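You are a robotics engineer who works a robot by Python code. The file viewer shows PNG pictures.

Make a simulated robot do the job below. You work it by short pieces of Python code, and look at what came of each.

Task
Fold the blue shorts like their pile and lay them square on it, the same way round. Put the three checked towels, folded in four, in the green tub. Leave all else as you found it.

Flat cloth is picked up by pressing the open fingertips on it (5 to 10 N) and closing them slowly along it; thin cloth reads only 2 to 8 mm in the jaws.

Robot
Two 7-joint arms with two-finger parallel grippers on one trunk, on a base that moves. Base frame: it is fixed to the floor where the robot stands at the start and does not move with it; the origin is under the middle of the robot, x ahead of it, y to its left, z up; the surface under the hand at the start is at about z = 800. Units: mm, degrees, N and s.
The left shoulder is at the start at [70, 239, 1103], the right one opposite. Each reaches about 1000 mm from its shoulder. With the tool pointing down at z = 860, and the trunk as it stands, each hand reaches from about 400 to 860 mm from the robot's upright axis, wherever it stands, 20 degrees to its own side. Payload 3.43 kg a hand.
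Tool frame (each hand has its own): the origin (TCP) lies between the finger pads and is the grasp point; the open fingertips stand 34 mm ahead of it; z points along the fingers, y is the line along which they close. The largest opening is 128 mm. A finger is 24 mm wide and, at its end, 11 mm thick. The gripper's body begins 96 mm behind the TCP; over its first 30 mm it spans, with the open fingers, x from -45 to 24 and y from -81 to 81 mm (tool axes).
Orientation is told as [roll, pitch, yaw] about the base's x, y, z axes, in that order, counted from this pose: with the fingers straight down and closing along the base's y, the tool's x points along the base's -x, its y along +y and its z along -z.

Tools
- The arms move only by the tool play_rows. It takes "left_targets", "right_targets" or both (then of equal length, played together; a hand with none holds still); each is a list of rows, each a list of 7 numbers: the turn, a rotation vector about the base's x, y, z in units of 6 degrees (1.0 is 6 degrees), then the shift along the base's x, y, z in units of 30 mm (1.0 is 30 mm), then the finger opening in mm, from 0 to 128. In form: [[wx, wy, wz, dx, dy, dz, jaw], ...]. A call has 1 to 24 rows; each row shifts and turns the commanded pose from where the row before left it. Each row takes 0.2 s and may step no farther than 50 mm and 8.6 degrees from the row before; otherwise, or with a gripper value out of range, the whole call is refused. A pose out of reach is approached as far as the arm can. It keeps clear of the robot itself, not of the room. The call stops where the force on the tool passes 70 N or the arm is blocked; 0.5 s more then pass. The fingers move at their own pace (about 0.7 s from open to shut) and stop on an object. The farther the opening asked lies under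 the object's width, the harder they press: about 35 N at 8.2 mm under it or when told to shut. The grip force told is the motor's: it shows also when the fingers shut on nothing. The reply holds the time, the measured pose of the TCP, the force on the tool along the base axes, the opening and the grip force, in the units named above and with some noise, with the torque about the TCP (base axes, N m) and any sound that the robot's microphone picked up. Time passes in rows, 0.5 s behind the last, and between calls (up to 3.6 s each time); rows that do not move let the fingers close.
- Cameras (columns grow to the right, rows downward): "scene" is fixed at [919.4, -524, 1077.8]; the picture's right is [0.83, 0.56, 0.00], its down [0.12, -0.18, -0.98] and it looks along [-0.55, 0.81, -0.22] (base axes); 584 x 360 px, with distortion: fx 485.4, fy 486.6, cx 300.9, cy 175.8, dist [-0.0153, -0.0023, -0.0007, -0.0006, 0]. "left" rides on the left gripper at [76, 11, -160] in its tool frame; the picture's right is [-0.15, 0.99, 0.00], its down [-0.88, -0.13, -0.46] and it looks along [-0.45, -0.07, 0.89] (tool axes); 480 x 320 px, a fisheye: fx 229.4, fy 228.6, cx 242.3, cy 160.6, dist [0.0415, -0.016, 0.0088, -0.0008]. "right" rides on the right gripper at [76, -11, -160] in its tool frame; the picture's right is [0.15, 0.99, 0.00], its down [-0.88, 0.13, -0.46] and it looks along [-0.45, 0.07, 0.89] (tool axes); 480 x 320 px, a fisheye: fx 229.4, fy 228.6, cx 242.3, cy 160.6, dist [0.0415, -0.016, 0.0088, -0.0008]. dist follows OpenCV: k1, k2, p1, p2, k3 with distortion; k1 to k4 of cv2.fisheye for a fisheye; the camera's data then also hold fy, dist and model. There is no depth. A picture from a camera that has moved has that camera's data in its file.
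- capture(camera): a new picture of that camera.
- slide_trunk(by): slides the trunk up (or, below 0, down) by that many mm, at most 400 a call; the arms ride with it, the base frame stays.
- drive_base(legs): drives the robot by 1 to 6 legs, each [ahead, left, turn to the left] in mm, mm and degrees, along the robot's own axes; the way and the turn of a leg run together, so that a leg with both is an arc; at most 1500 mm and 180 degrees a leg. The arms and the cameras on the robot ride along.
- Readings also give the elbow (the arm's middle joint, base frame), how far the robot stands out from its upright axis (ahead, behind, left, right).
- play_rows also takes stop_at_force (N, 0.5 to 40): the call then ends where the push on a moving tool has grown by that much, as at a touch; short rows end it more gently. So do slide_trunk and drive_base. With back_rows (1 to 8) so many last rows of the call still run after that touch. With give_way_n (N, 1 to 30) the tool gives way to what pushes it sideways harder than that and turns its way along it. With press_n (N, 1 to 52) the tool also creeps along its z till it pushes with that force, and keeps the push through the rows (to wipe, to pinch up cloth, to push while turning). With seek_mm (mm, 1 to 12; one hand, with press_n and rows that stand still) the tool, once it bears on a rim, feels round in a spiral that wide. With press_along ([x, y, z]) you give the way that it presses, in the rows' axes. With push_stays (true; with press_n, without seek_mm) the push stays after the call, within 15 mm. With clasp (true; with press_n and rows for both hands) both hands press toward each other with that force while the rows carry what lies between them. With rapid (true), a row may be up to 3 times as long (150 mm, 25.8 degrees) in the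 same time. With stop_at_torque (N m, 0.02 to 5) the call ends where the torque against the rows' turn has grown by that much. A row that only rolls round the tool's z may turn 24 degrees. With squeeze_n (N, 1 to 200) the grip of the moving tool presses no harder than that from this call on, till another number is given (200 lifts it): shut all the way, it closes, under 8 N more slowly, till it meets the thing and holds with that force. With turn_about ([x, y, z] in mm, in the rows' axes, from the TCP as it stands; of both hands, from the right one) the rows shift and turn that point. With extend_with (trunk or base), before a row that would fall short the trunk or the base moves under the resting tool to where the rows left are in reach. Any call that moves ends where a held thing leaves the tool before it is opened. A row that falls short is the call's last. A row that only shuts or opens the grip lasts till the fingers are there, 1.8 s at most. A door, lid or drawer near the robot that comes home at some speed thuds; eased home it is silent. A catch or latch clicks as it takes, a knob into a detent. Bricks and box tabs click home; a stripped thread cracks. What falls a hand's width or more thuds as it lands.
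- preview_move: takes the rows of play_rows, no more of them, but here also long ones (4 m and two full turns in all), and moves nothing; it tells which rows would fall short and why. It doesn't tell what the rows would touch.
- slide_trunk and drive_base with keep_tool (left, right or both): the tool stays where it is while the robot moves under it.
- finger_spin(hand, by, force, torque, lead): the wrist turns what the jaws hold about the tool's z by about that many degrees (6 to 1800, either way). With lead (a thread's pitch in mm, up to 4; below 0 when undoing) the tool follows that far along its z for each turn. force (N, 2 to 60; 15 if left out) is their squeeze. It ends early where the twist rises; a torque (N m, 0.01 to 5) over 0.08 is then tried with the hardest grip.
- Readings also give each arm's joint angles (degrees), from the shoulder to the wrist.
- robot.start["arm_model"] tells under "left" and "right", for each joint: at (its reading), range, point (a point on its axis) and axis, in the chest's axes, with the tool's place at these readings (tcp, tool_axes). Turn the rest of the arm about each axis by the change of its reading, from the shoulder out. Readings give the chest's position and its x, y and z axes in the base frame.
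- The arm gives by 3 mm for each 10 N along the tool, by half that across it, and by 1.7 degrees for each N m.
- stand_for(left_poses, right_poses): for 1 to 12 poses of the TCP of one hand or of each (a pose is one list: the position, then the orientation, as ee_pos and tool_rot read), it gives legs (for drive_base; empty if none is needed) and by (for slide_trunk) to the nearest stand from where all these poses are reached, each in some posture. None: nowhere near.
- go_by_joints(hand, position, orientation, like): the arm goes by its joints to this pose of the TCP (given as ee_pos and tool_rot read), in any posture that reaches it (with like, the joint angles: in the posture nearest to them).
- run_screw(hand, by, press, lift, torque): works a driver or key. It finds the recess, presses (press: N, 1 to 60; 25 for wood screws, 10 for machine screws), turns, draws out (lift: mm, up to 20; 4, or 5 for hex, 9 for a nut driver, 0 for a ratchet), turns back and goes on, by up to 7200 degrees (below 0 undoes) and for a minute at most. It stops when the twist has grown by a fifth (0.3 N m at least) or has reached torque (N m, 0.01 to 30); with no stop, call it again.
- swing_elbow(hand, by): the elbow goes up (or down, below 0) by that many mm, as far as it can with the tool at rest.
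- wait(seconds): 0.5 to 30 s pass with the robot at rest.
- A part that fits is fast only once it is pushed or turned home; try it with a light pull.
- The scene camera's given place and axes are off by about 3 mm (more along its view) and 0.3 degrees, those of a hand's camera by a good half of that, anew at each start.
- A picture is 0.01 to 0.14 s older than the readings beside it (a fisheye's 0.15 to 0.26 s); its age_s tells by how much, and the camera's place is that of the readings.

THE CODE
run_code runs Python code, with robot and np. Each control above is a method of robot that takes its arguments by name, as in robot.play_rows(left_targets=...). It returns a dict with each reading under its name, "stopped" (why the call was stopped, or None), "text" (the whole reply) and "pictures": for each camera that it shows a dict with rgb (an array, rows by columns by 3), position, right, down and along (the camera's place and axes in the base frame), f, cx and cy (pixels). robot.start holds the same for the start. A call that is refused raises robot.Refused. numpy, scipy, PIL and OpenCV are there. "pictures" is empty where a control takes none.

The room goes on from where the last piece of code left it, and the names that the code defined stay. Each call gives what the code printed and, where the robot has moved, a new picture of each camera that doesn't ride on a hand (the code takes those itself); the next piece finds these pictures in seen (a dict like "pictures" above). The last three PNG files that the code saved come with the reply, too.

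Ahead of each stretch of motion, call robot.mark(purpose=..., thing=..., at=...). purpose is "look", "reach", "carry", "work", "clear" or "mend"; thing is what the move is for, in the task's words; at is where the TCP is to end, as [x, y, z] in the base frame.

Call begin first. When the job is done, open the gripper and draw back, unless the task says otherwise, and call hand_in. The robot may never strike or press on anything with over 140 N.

Request:
begin()

```text
The code runs in /workdir/runs/start0.
t: 0.0
left_ee_pos: [626.7, 409.9, 933.3]
left_tool_rot: [0.0, 0.0, 0.0]
left_contact_force: [0.0, 0.0, 0.0]
left_moment: [0.0, 0.0, 0.0]
left_finger_gap: 128.0
left_grip_force: 0.0
left_joint angles: [93.6, 56.4, -84.7, 92.1, 92.2, -98.1, 35.9]
left_elbow: [333.0, 578.0, 1123.0]
right_ee_pos: [489.5, -181.9, 983.4]
right_tool_rot: [0.0, 0.1, 0.0]
right_contact_force: [0.0, 0.0, 0.0]
right_moment: [0.0, 0.0, 0.0]
right_finger_gap: 128.0
right_grip_force: 0.1
right_joint angles: [100.5, 42.6, -83.1, 122.1, -76.0, 97.6, -99.1]
right_elbow: [401.0, -506.0, 1169.0]
trunk travel left (down, up): [-583.0, 357.0]
robot x, y, heading: [-0.7, -1.1, -0.0]
stands out: [680.0, 300.0, 650.0, 580.0]
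chest position: [4.5, 0.7, 1102.9]
chest axes: [[1.0, 0.0, -0.004], [0.0, 1.0, -0.0006], [0.004, 0.0006, 1.0]]
at 0 s; pictures: scene
```

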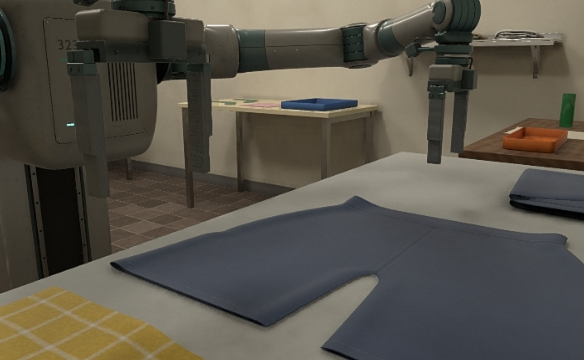

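```python
from PIL import Image
import cv2, json
print(robot.start.keys())
for k,v in robot.start.items():
    if k not in('pictures','text'): print(k, v)
def save(p,name,s=2):
    im=Image.fromarray(p['rgb']); im=im.resize((im.width*s,im.height*s),Image.LANCZOS); im.save(name)
P={}
for c in ['scene','left','right']:
    r=robot.capture(camera=c)
    p=r['pictures'][c]; P[c]=p
    print({k:v for k,v in p.items() if k!='rgb'})
    save(p,c+'.png')
```

```text
dict_keys(['stopped', 'text', 't', 'left_ee_pos', 'left_tool_rot', 'left_contact_force', 'left_moment', 'left_finger_gap', 'left_grip_force', 'left_joint angles', 'left_elbow', 'right_ee_pos', 'right_tool_rot', 'right_contact_force', 'right_moment', 'right_finger_gap', 'right_grip_force', 'right_joint angles', 'right_elbow', 'trunk travel left (down, up)', 'robot x, y, heading', 'stands out', 'chest position', 'chest axes', 'pictures', 'arm_model'])
stopped None
t 0.0
left_ee_pos [626.7, 409.9, 933.3]
left_tool_rot [0.0, 0.0, 0.0]
left_contact_force [0.0, 0.0, 0.0]
left_moment [0.0, 0.0, 0.0]
left_finger_gap 128.0
left_grip_force 0.0
left_joint angles [93.6, 56.4, -84.7, 92.1, 92.2, -98.1, 35.9]
left_elbow [333.0, 578.0, 1123.0]
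right_ee_pos [489.5, -181.9, 983.4]
right_tool_rot [0.0, 0.1, 0.0]
right_contact_force [0.0, 0.0, 0.0]
right_moment [0.0, 0.0, 0.0]
right_finger_gap 128.0
right_grip_force 0.1
right_joint angles [100.5, 42.6, -83.1, 122.1, -76.0, 97.6, -99.1]
right_elbow [401.0, -506.0, 1169.0]
trunk travel left (down, up) [-583.0, 357.0]
robot x, y, heading [-0.7, -1.1, -0.0]
stands out [680.0, 300.0, 650.0, 580.0]
chest position [4.5, 0.7, 1102.9]
chest axes [[1.0, 0.0, -0.004], [0.0, 1.0, -0.0006], [0.004, 0.0006, 1.0]]
arm_model {'left': {'at': [93.62, 56.4, -84.7, 92.07, 92.21, -98.08, 35.94], 'range': [[-66.0, 170.0], [-23.0, 147.0], [-147.0, 147.0], [2.0, 144.0], [-164.0, 164.0], [-115.0, 115.0], [-172.0, 172.0]], 'point': [[65.5, 162.6, 0.7], [65.5, 238.7, 0.8], [136.5, 345.8, 5.6], [328.9, 577.6, 21.7], [434.1, 541.5, 38.9], [617.4, 408.6, 72.3], [617.8, 408.6, 17.3]], 'axis': [[0.0, -1.0, -0.0006], [-0.0671, -0.0006, 0.9977], [-0.5521, -0.8329, -0.0377], [0.1436, -0.0505, -0.9883], [-0.8008, 0.5809, -0.146], [-0.5866, -0.8099, -0.0048], [-0.0074, -0.0006, 1.0]], 'slides': [False, False, False, False, False, False, False], 'tcp': [619.1, 408.7, -163.7], 'tool_axes': [[-1.0, -0.0005, -0.0074], [-0.0005, 1.0, 0.0006], [0.0074, 0.0006, -1.0]]}, 'right': {'at': [100.53, 42.64, -83.05, 122.06, -76.0, 97.64, -99.13], 'range': [[-66.0, 170.0], [-23.0, 147.0], [-147.0, 147.0], [2.0, 144.0], [-164.0, 164.0], [-115.0, 115.0], [-172.0, 172.0]], 'point': [[65.5, -164.0, 0.5], [65.5, -240.1, 0.5], [158.4, -327.2, 18.1], [395.9, -506.6, 67.1], [443.9, -407.3, 89.7], [479.9, -183.4, 120.6], [480.3, -183.3, 65.6]], 'axis': [[0.0, -1.0, -0.0006], [0.1868, 0.0006, -0.9824], [0.7226, -0.6775, 0.137], [-0.2659, -0.0896, 0.9598], [0.1572, 0.9783, 0.1349], [-0.9872, 0.1595, -0.0065], [0.0067, 0.0009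, -1.0]], 'slides': [False, False, False, False, False, False, False], 'tcp': [481.5, -183.1, -115.4], 'tool_axes': [[-1.0, 0.0008, -0.0067], [0.0008, 1.0, 0.0009], [0.0067, 0.0009, -1.0]]}}
{'position': array([ 919.4, -524. , 1077.8]), 'right': array([0.8251, 0.565 , 0.    ]), 'down': array([ 0.1232, -0.1799, -0.9759]), 'along': array([-0.5514,  0.8052, -0.218 ]), 'f': 485.4, 'cx': 300.9, 'cy': 175.8, 'fy': 486.6, 'dist': array([-0.0153, -0.0023, -0.0007, -0.0006,  0.    ]), 'model': 'radial', 'age_s': 0.069}
{'position': array([ 550.6,  421.1, 1092.9]), 'right': array([ 1.485e-01,  9.889e-01, -3.000e-04]), 'down': array([ 0.8806, -0.1321,  0.455 ]), 'along': array([ 0.4499, -0.0679, -0.8905]), 'f': 229.4, 'cx': 242.3, 'cy': 160.6, 'fy': 228.6, 'dist': array([ 0.0415, -0.016 ,  0.0088, -0.0008]), 'model': 'fisheye', 'age_s': 0.26}
{'position': array([ 414.2, -192.3, 1143.6]), 'right': array([-1.432e-01,  9.897e-01,  5.000e-04]), 'down': array([0.8817, 0.1274, 0.4544]), 'along': array([ 0.4496,  0.0655, -0.8908]), 'f': 229.4, 'cx': 242.3, 'cy': 160.6, 'fy': 228.6, 'dist': array([ 0.0415, -0.016 ,  0.0088, -0.0008]), 'model': 'fisheye', 'age_s': 0.223}
at 0 s; pictures: scene.png, left.png, right.png
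```

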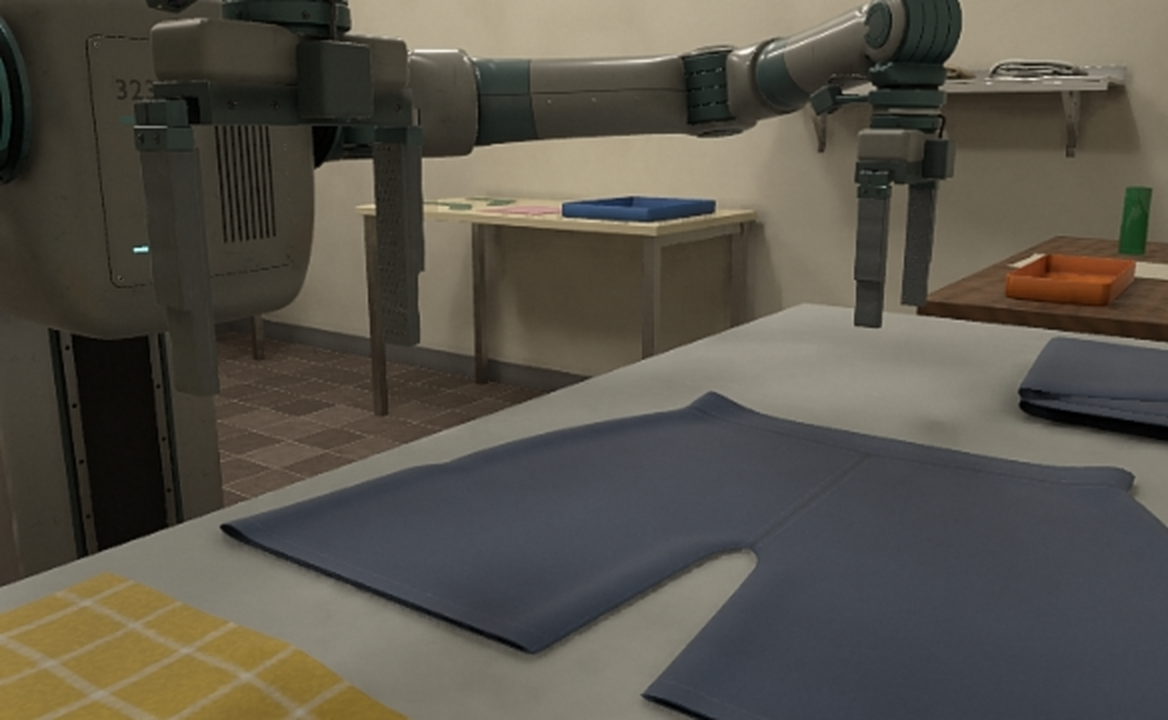

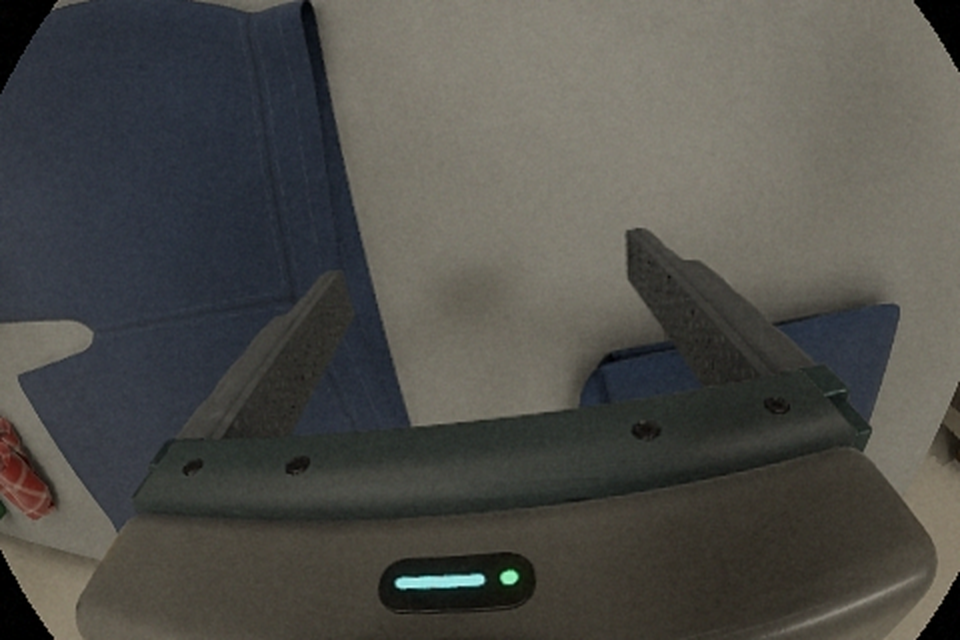

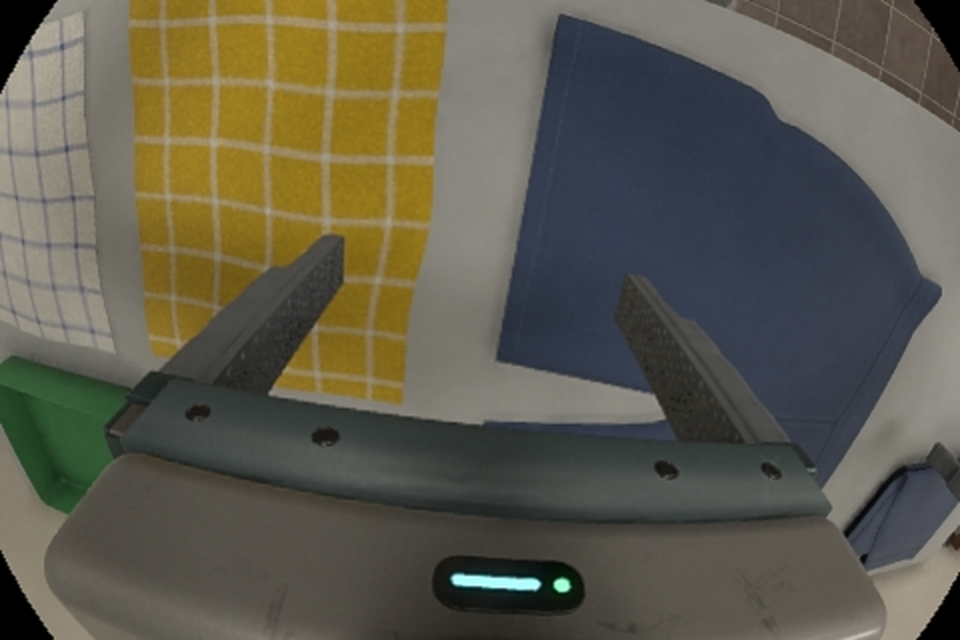

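```python
from PIL import ImageDraw
def proj(p,X):
    X=np.asarray(X,float); d=X-p['position']
    x=d@p['right']; y=d@p['down']; z=d@p['along']
    k=p['dist']
    if p['model']=='fisheye':
        r=np.hypot(x,y); th=np.arctan2(r,z)
        td=th*(1+k[0]*th**2+k[1]*th**4+k[2]*th**6+k[3]*th**8)
        s=td/np.maximum(r,1e-9)
        u=p['f']*x*s+p['cx']; v=p['fy']*y*s+p['cy']; ok=th<1.25
    else:
        zz=np.maximum(z,1e-6); a=x/zz;b=y/zz;r2=a*a+b*b
        c=1+k[0]*r2+k[1]*r2**2+k[4]*r2**3
        u=p['f']*(a*c+2*k[2]*a*b+k[3]*(r2+2*a*a))+p['cx']; v=p['fy']*(b*c+k[2]*(r2+2*b*b)+2*k[3]*a*b)+p['cy']; ok=(z>0)&(r2<1.5)
    return u,v,ok
def ray(p,u,v):
    K=np.array([[p['f'],0,p['cx']],[0,p['fy'],p['cy']],[0,0,1.]])
    pt=np.array([[[u,v]]],float)
    if p['model']=='fisheye':
        a=(u-p['cx'])/p['f'];b=(v-p['cy'])/p['fy'];td=np.hypot(a,b);th=td;k=p['dist']
        for i in range(30): th=td/(1+k[0]*th**2+k[1]*th**4+k[2]*th**6+k[3]*th**8)
        d=np.array([a/max(td,1e-9)*np.sin(th),b/max(td,1e-9)*np.sin(th),np.cos(th)])
    else:
        a,b=cv2.undistortPoints(pt,K,np.array(p['dist']))[0,0]; d=np.array([a,b,1.])
    d=d[0]*p['right']+d[1]*p['down']+d[2]*p['along']
    return d/np.linalg.norm(d)
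def hit(p,u,v,z=800):
    d=ray(p,u,v); return p['position']+d*(z-p['position'][2])/d[2]
def tri(obs):
    A=np.zeros((3,3));b=np.zeros(3)
    for p,u,v in obs:
        d=ray(p,u,v);M=np.eye(3)-np.outer(d,d);A+=M;b+=M@p['position']
    X=np.linalg.solve(A,b)
    return X,[float(np.linalg.norm(np.cross(X-p['position'],ray(p,u,v)))) for p,u,v in obs]
def ortho(p,name=None,xr=(250,1100),yr=(-900,900),z=800,s=0.8,grid=100,gain=1.0,marks=()):
    # up = +x, left = +y
    W=int((yr[1]-yr[0])*s);H=int((xr[1]-xr[0])*s)
    yy,xx=np.meshgrid(yr[1]-np.arange(W)/s,xr[1]-np.arange(H)/s)
    u,v,ok=proj(p,np.stack([xx,yy,np.full_like(xx,z)],-1))
    u=np.where(ok,u,-10);v=np.where(ok,v,-10)
    im=cv2.remap(p['rgb'],u.astype('f4'),v.astype('f4'),cv2.INTER_CUBIC)
    im=np.clip(im.astype(float)*gain,0,255).astype('u1')
    if name is None: return im
    I=Image.fromarray(im);D=ImageDraw.Draw(I,'RGBA')
    if grid:
      for x in range(int(np.ceil(xr[0]/grid))*grid,int(xr[1])+1,grid):
        D.line([(0,(xr[1]-x)*s),(W,(xr[1]-x)*s)],fill=(255,255,255,55));D.text((2,(xr[1]-x)*s),str(x),fill=(255,255,0,255))
      for y in range(int(np.ceil(yr[0]/grid))*grid,int(yr[1])+1,grid):
        D.line([((yr[1]-y)*s,0),((yr[1]-y)*s,H)],fill=(255,255,255,55));D.text(((yr[1]-y)*s+2,2),str(y),fill=(255,255,0,255))
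    for m in marks:
        a=(yr[1]-m[1])*s;b=(xr[1]-m[0])*s;D.ellipse([a-3,b-3,a+3,b+3],outline=(255,0,0,255))
    I.save(name); return I
for c in P: ortho(P[c],'o_'+c+'.png',gain=1.4)
```

```text
at 0 s; pictures: o_scene.png, o_left.png, o_right.png
```

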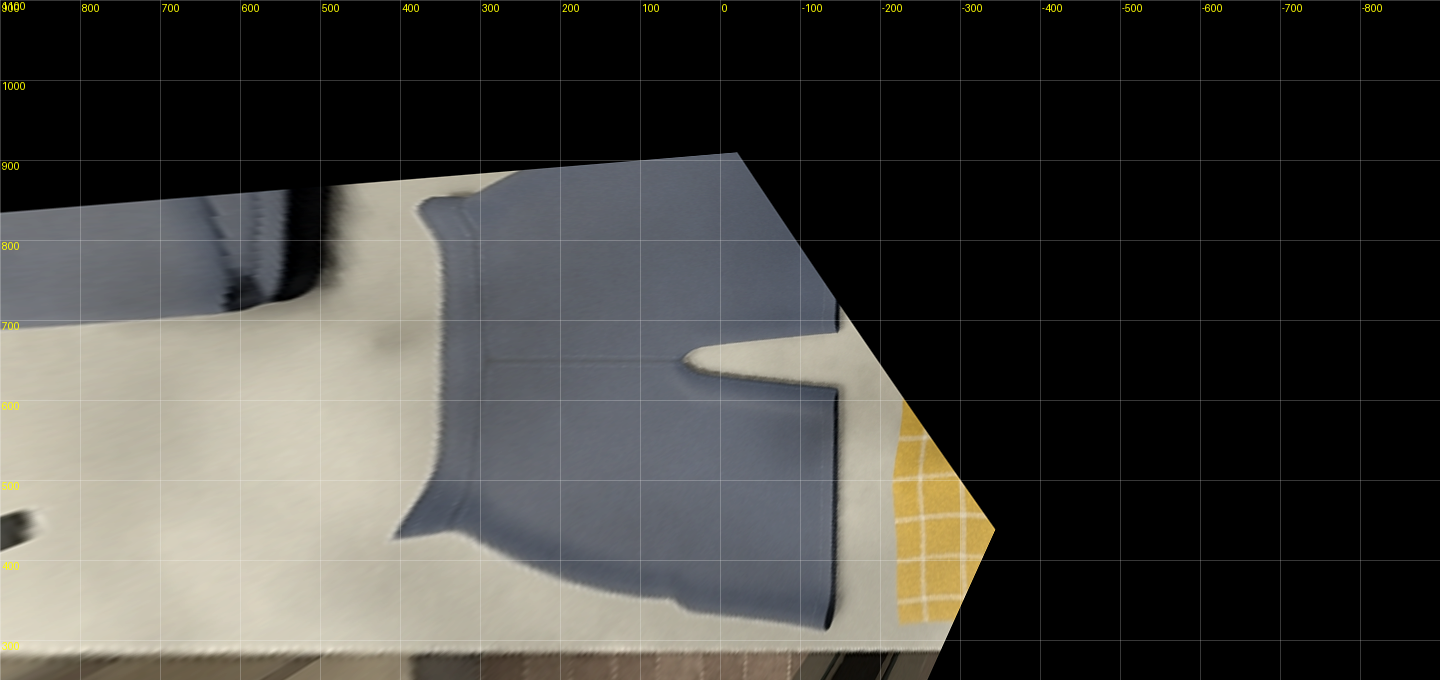

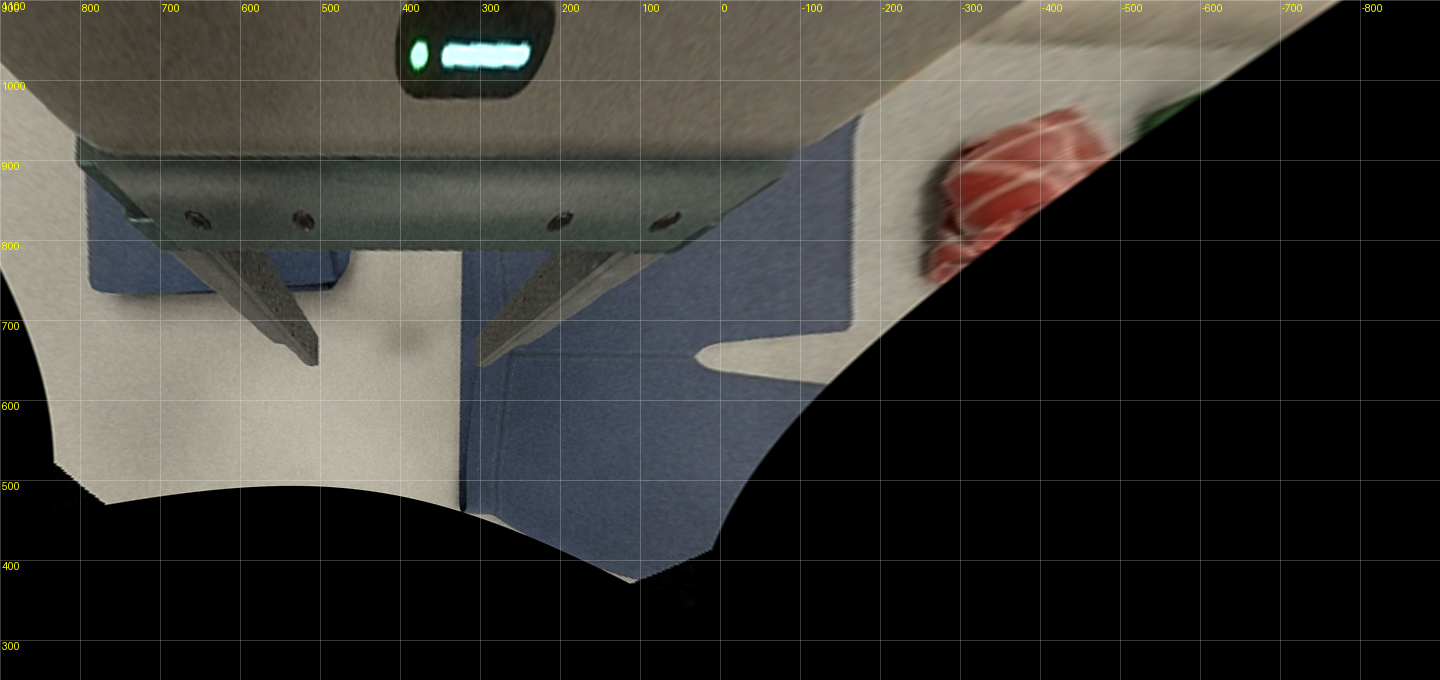

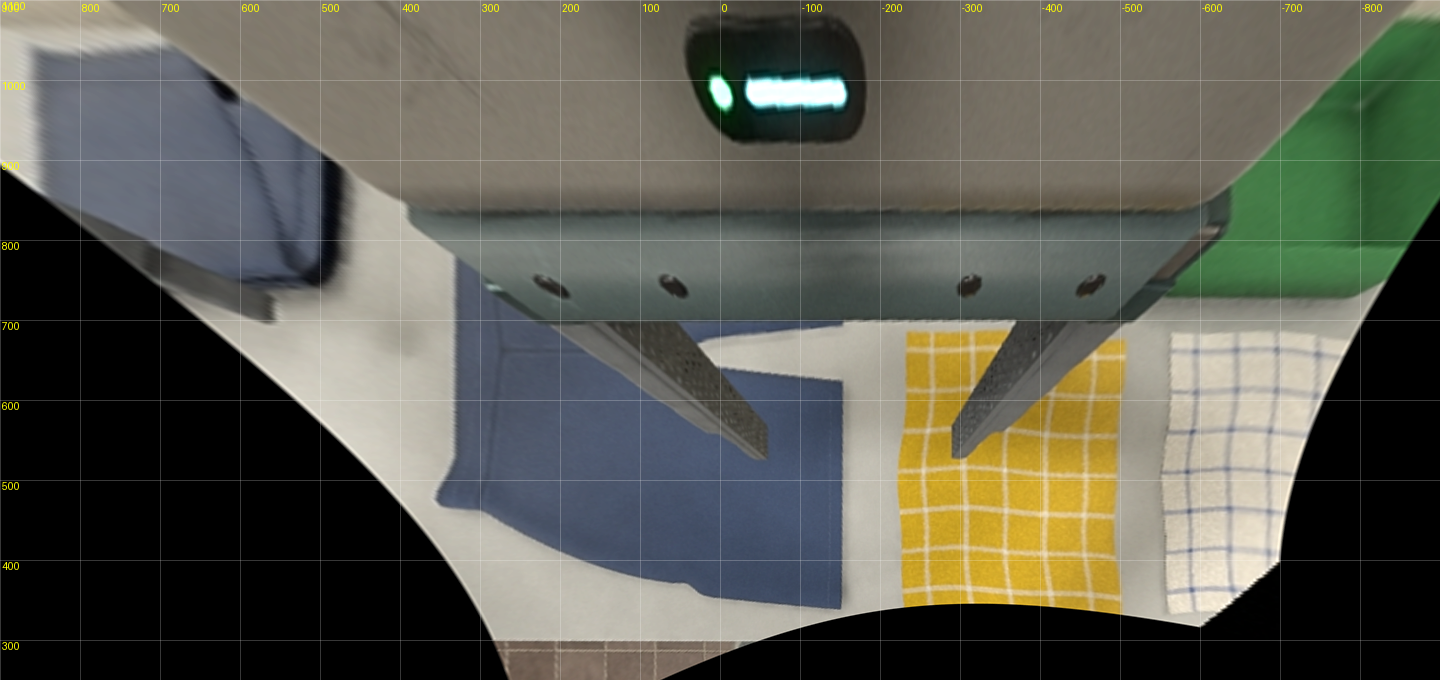

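```python
def cap(c,n=4):
    ps=[robot.capture(camera=c)['pictures'][c] for i in range(n)]
    p=dict(ps[-1]); p['rgb']=np.mean([q['rgb'].astype(float) for q in ps],0).round().astype('u1'); return p
def crop(p,box,name,s=6,gain=1.5):
    a=np.clip(p['rgb'].astype(float)*gain,0,255).astype('u1')
    im=Image.fromarray(a).crop(box); im.resize((im.width*s,im.height*s),Image.BICUBIC).save(name)
for c in P: P[c]=cap(c,6)
P0=dict(P)
crop(P['scene'],(470,140,584,260),'a.png',8,2)
crop(P['right'],(390,190,480,310),'b.png',8,2)
crop(P['left'],(270,130,480,250),'c.png',6,2)
print(robot.wait.__doc__)
```

```text
None
at 0 s; pictures: a.png, b.png, c.png
```

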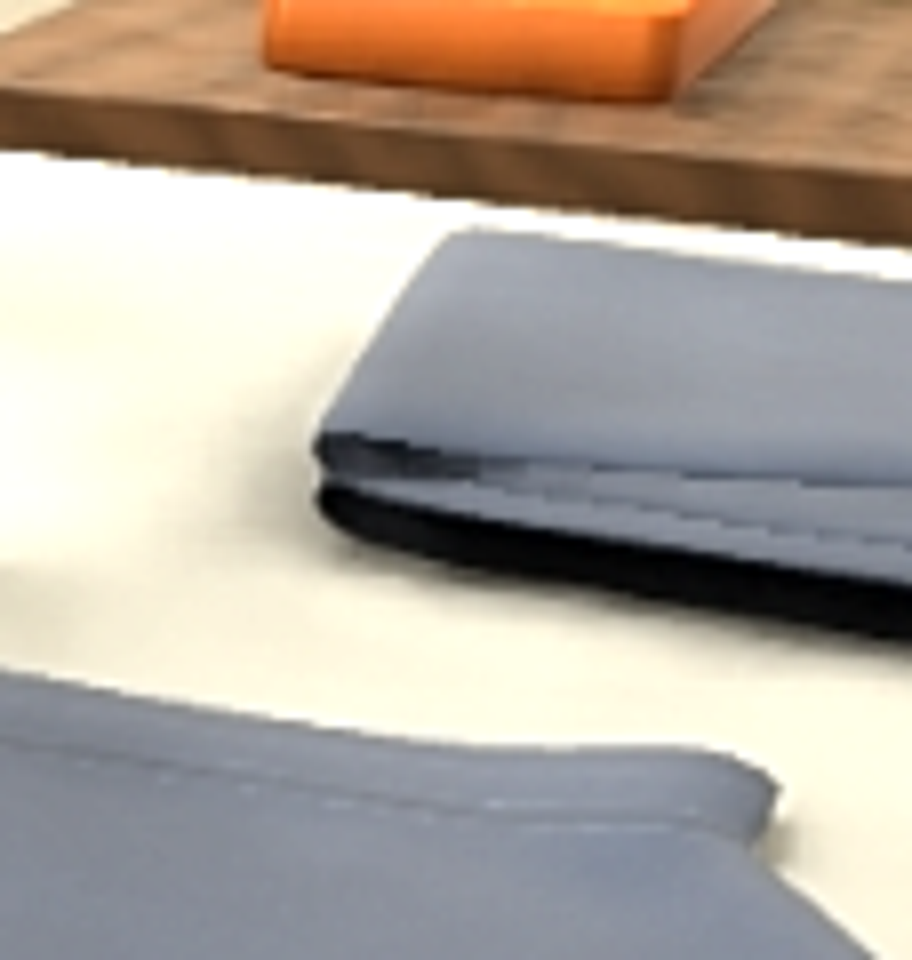

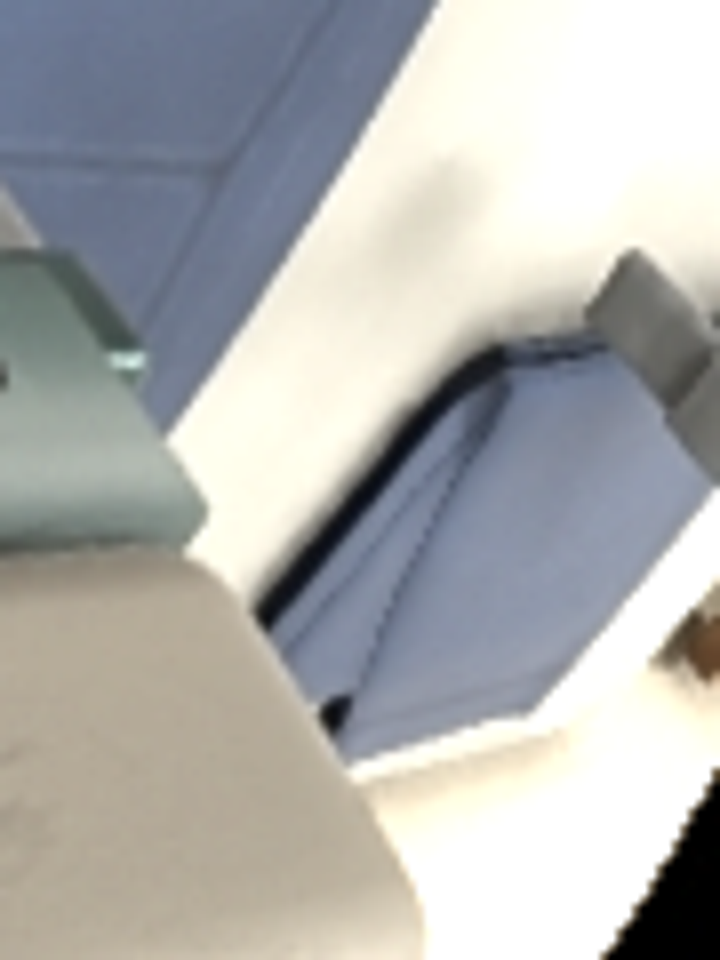

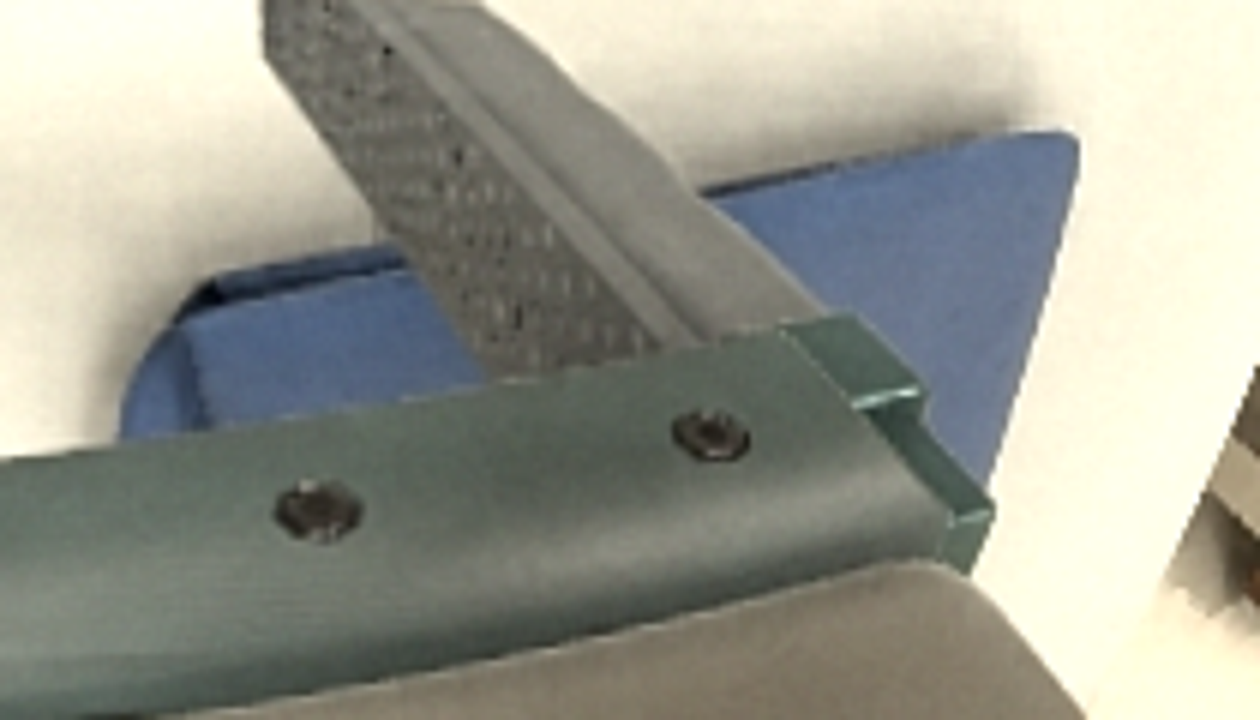

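```python
from scipy.spatial.transform import Rotation as Rot, Slerp
R0=np.diag([-1.,1,-1])
def RR(o): return Rot.from_euler('xyz',o,degrees=True)
def toolR(o): return RR(o).as_matrix()@R0
S={'last':robot.start}
CMD={h:dict(p=np.array(robot.start[h+'_ee_pos'],float),o=RR(robot.start[h+'_tool_rot']),j=128.) for h in('left','right')}
def show(r,hands=('left','right')):
    print('t',r.get('t'),'stopped:',r.get('stopped'))
    for h in hands:
        if h+'_ee_pos' in r: print(' ',h,r[h+'_ee_pos'],r[h+'_tool_rot'],'F',r[h+'_contact_force'],'gap',r[h+'_finger_gap'],'grip',r[h+'_grip_force'],'q',r[h+'_joint angles'])
def sync(r,hands=('left','right')):
    S['last']=r
    for h in hands:
        if h+'_ee_pos' in r:
            CMD[h]['p']=np.array(r[h+'_ee_pos'],float);CMD[h]['o']=RR(r[h+'_tool_rot'])
def rows_from(h,poses):
    # poses: list of (p,Rot,jaw)
    p=CMD[h]['p'];o=CMD[h]['o'];rows=[]
    for q,r,j in poses:
        w=(r*o.inv()).as_rotvec(degrees=True)/6; d=(np.array(q)-p)/30
        rows.append([float(v) for v in(*w,*d,j)]); p=np.array(q,float);o=r
    return rows
def path(h,wps,n,ease=True,start=None):
    # smooth path through waypoints (p, rpy, jaw) in n rows
    from scipy.interpolate import PchipInterpolator
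    st=start or (CMD[h]['p'],CMD[h]['o'],CMD[h]['j'])
    ps=[np.array(st[0],float)]+[np.array(w[0],float) for w in wps]
    os_=[st[1]]+[w[1] if isinstance(w[1],Rot) else RR(w[1]) for w in wps]
    js=[st[2]]+[w[2] for w in wps]
    L=[0]
    for i in range(1,len(ps)):
        L.append(L[-1]+max(np.linalg.norm(ps[i]-ps[i-1])/50,np.degrees((os_[i]*os_[i-1].inv()).magnitude())/8.6,1e-3))
    L=np.array(L)/L[-1]
    t=np.arange(1,n+1)/n
    if ease:
        v=np.minimum(1,np.minimum(np.arange(1,n+1),np.arange(n,0,-1))/2.5); t=np.cumsum(v)/v.sum()
    t=np.clip(t,0,1)
    pp=PchipInterpolator(L,np.array(ps))(t) if len(ps)>2 else ps[0]+np.outer(t,ps[1]-ps[0])
    oo=Slerp(L,Rot.concatenate(os_))(t); jj=np.interp(t,L,js)
    return [(pp[i],oo[i],float(jj[i])) for i in range(n)]
def okrows(rows,dm=49.5,am=8.5):
    a=np.array(rows); return np.linalg.norm(a[:,3:6],axis=1).max()*30<=dm and np.linalg.norm(a[:,:3],axis=1).max()*6<=am
def plan(left=None,right=None,step=45,ang=8.3,nmin=1):
    W={h:w for h,w in(('left',left),('right',right)) if w}
    for n in range(nmin,200):
        PS={h:path(h,w,n) for h,w in W.items()}
        if all(okrows(rows_from(h,PS[h]),step,ang) for h in W): return PS
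def play(PS,quiet=False,**kw):
    n=len(next(iter(PS.values())));k=int(np.ceil(n/24));b=np.linspace(0,n,k+1).round().astype(int)
    for i in range(k):
        A={h+'_targets':rows_from(h,PS[h][b[i]:b[i+1]]) for h in PS}
        r=robot.play_rows(**A,**kw); S['last']=r
        for h in PS:
            e=PS[h][b[i+1]-1];CMD[h].update(p=np.array(e[0],float),o=e[1],j=e[2])
        if r['stopped'] or 'press_n' in kw:
            sync(r,PS.keys())
            if r['stopped']: break
        else:
            for h in PS:
                err=np.linalg.norm(np.array(r[h+'_ee_pos'])-CMD[h]['p'])
                if err>6: print('!! off',h,round(err,1))
    if not quiet: show(r,PS.keys())
    return r
def prev(PS,k=None):
    n=len(next(iter(PS.values())));idx=np.unique(np.linspace(0,n-1,min(n,k or 24)).round().astype(int))
    r=robot.preview_move(**{h+'_targets':rows_from(h,[PS[h][i] for i in idx]) for h in PS});print(r['text']);return r
def go(left=None,right=None,step=45,ang=8.3,nmin=1,**kw):
    return play(plan(left,right,step,ang,nmin),**kw)
PS=plan(left=[([715,560,1050],[0,-14,0],128)])
print(len(PS['left']));prev(PS)
robot.mark(purpose='look',thing='the pile of folded shorts',at=[715,560,1050])
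r=play(PS);print(r['text'])
pl=cap('left',6);save(pl,'a.png',3)
ortho(pl,'b.png',xr=(550,1100),yr=(300,900),z=830,s=2,gain=1.6,grid=50)
ortho(pl,'c.png',gain=1.4)
```

```text
7
every row is in reach
t 2.7 stopped: None
  left [714.1, 559.5, 1050.5] [0.2, -13.8, 0.1] F [-0.3, 0.7, -0.1] gap 128.0 grip 0.0 q [102.2, 55.0, -80.7, 63.3, 85.3, -96.5, 8.0]
t: 2.7
left_ee_pos: [714.1, 559.5, 1050.5]
left_tool_rot: [0.2, -13.8, 0.1]
left_contact_force: [-0.3, 0.7, -0.1]
left_moment: [-0.13, -0.04, -0.04]
left_finger_gap: 128.0
left_grip_force: 0.0
left_joint angles: [102.2, 55.0, -80.7, 63.3, 85.3, -96.5, 8.0]
left_elbow: [335.0, 572.0, 1167.0]
right_ee_pos: [489.7, -181.6, 983.7]
right_tool_rot: [-0.1, 0.1, 0.0]
right_contact_force: [-0.1, 0.1, 0.1]
right_moment: [-0.02, -0.01, 0.0]
right_finger_gap: 128.0
right_grip_force: 0.1
right_joint angles: [100.5, 42.6, -83.1, 122.0, -76.1, 97.6, -99.2]
right_elbow: [401.0, -506.0, 1169.0]
left joints allow a turn about the tool's z of: [180.0, -160.0]
trunk travel left (down, up): [-583.0, 357.0]
robot x, y, heading: [-0.7, -1.1, -0.0]
stands out: [730.0, 300.0, 650.0, 580.0]
chest position: [4.5, 1.0, 1104.1]
chest axes: [[1.0, 0.0, -0.0041], [0.0, 1.0, -0.0009], [0.0041, 0.0009, 1.0]]
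at 3 s; pictures: scene, a.png, b.png, c.png
```

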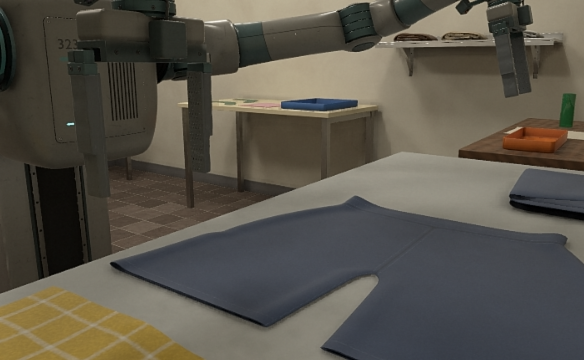

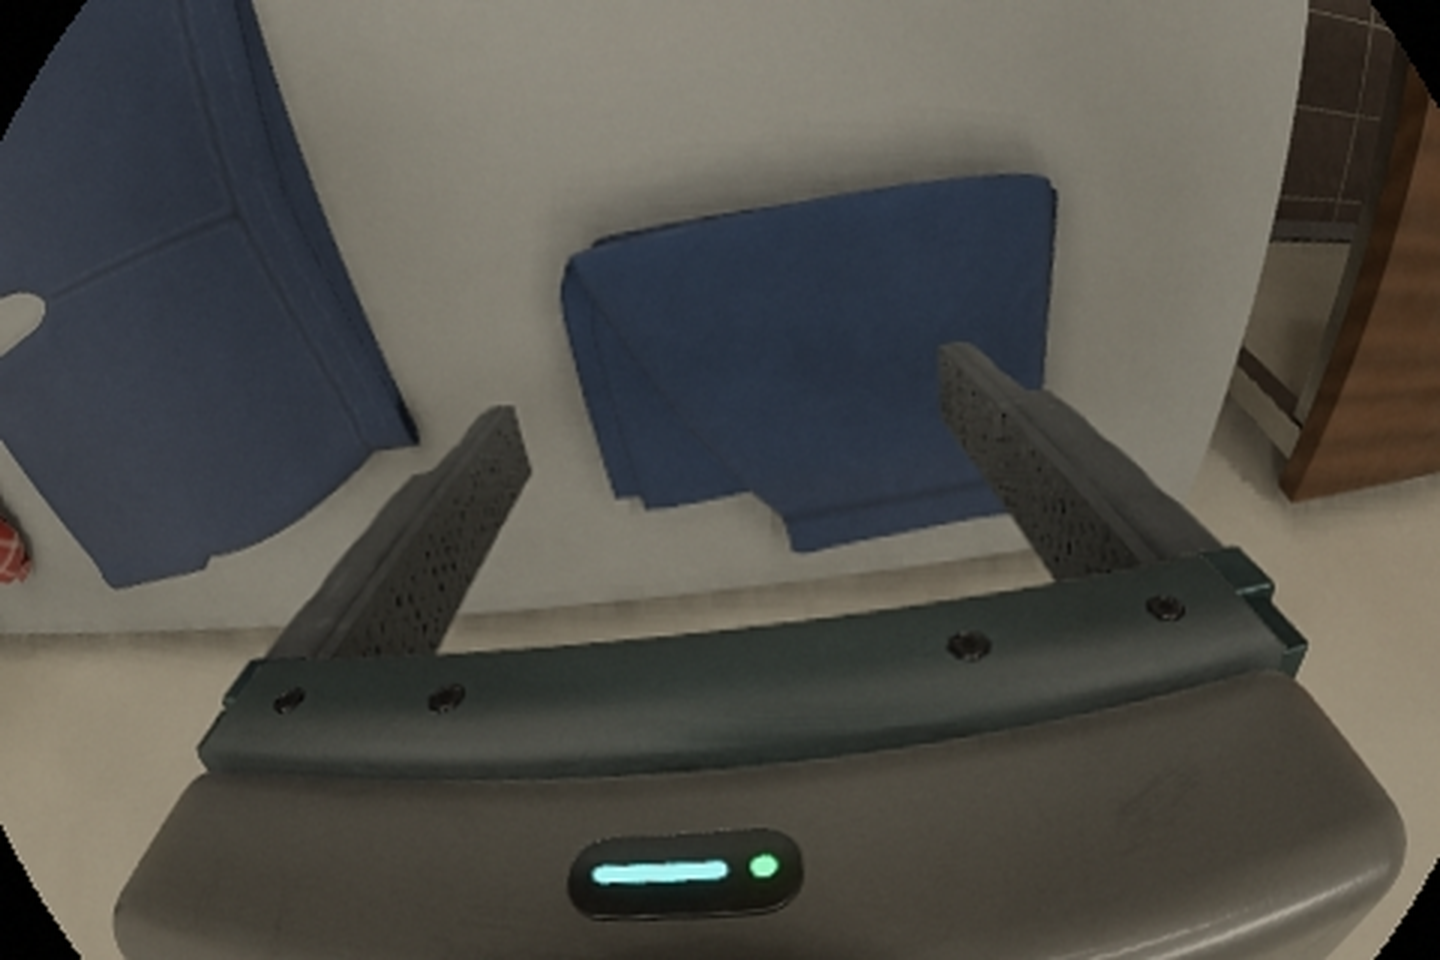

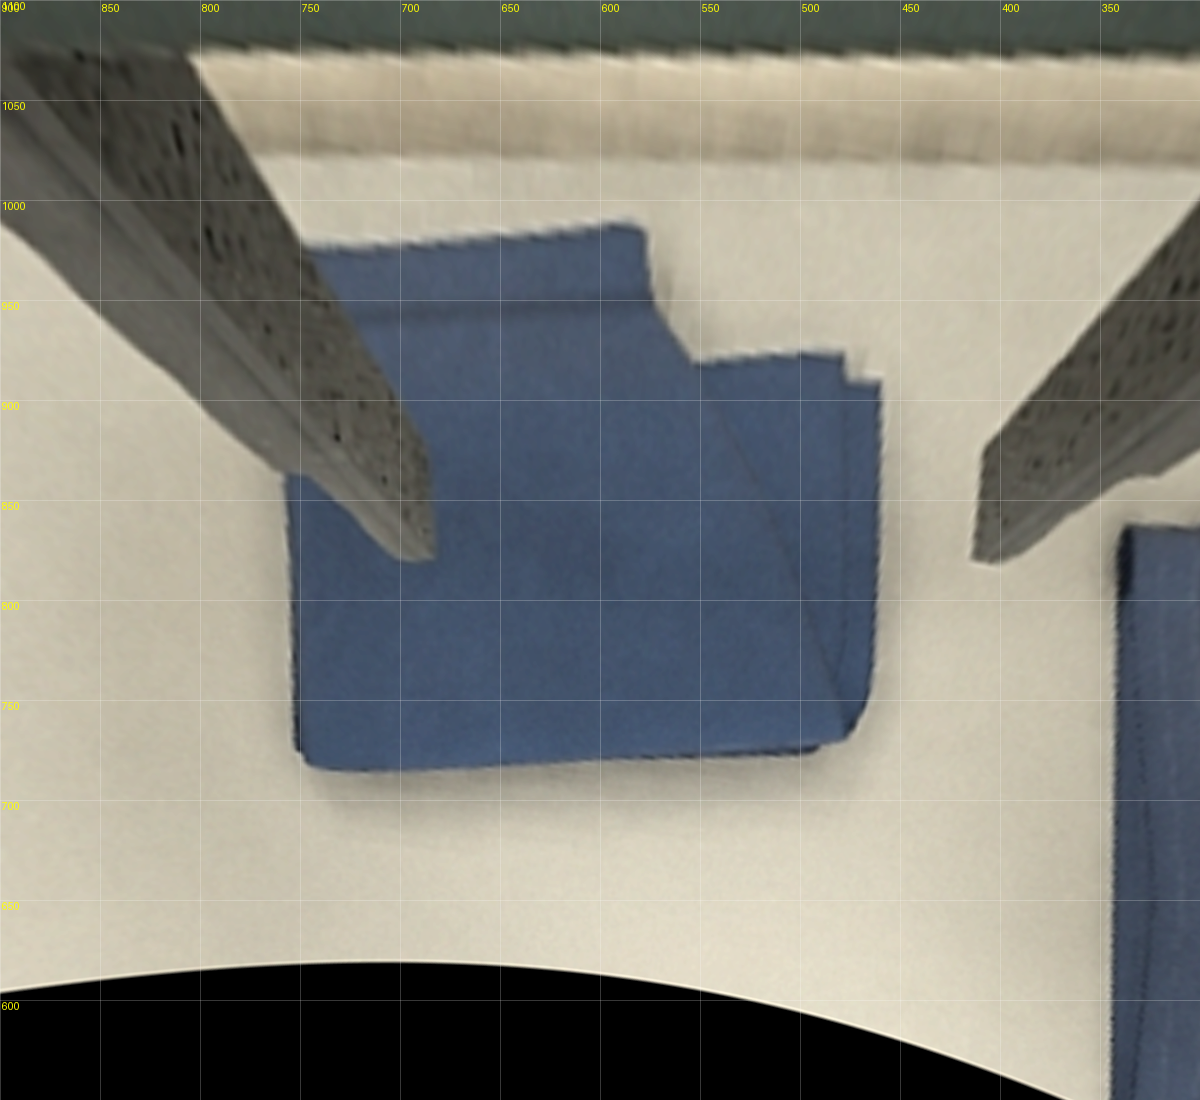

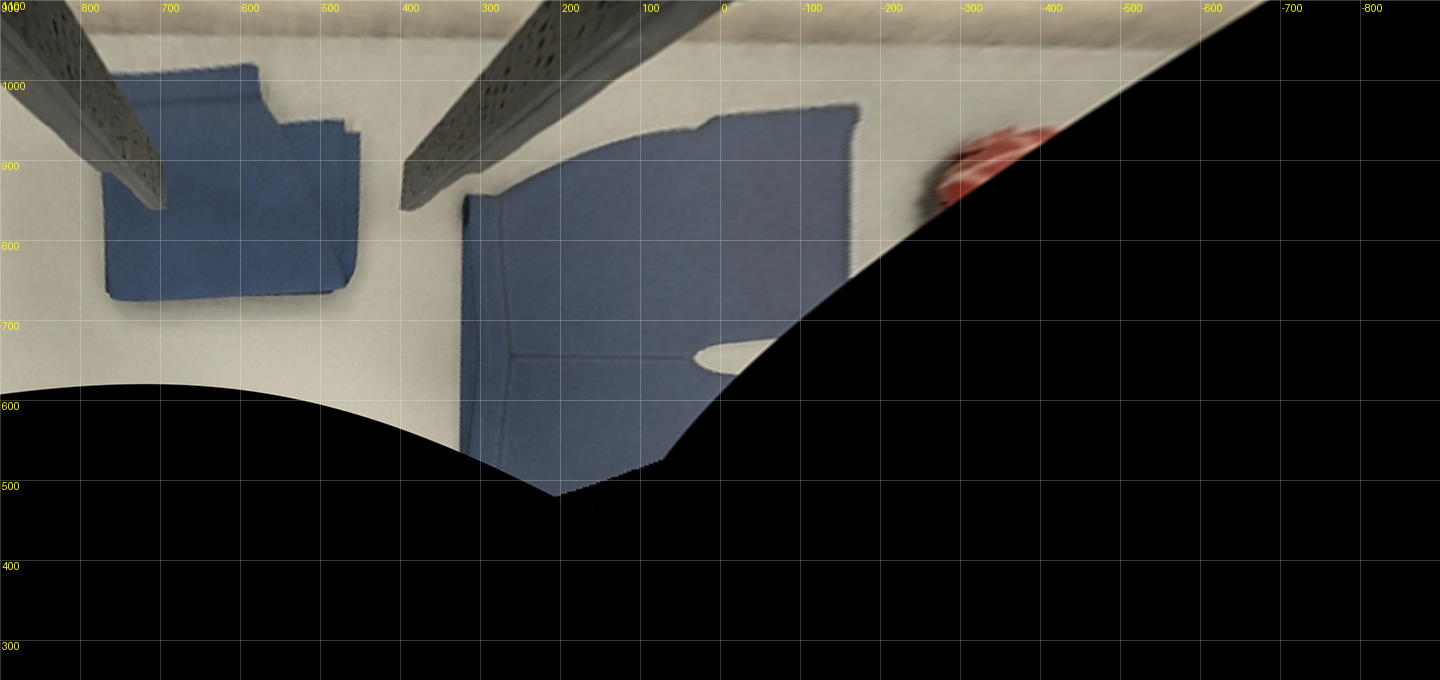

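```python
pl=cap('left',16); PL1=pl
def enh(p,box,name,s=6,lo=None,hi=None,grid=10):
    a=p['rgb'].astype(float)[box[1]:box[3],box[0]:box[2]].mean(2)
    lo=np.percentile(a,2) if lo is None else lo; hi=np.percentile(a,60) if hi is None else hi
    a=np.clip((a-lo)/(hi-lo),0,1)*255
    im=Image.fromarray(a.astype('u1')).resize((a.shape[1]*s,a.shape[0]*s),Image.BICUBIC).convert('RGB')
    D=ImageDraw.Draw(im)
    for u in range(-(-box[0]//grid)*grid,box[2],grid): D.text(((u-box[0]+.5)*s,0),str(u),fill=(255,0,0));D.line([((u-box[0]+.5)*s,0),((u-box[0]+.5)*s,14)],fill=(255,0,0))
    for v in range(-(-box[1]//grid)*grid,box[3],grid): D.text((0,(v-box[1]+.5)*s),str(v),fill=(255,0,0));D.line([(0,(v-box[1]+.5)*s),(14,(v-box[1]+.5)*s)],fill=(255,0,0))
    im.save(name)
enh(pl,(175,45,365,195),'a.png',7,30,80)
sc=cap('scene',12)
enh(sc,(495,155,584,230),'b.png',12,0,110)
pr=cap('right',16)
enh(pr,(410,215,480,295),'c.png',12,10,110)
```

```text
at 3 s; pictures: a.png, b.png, c.png
```

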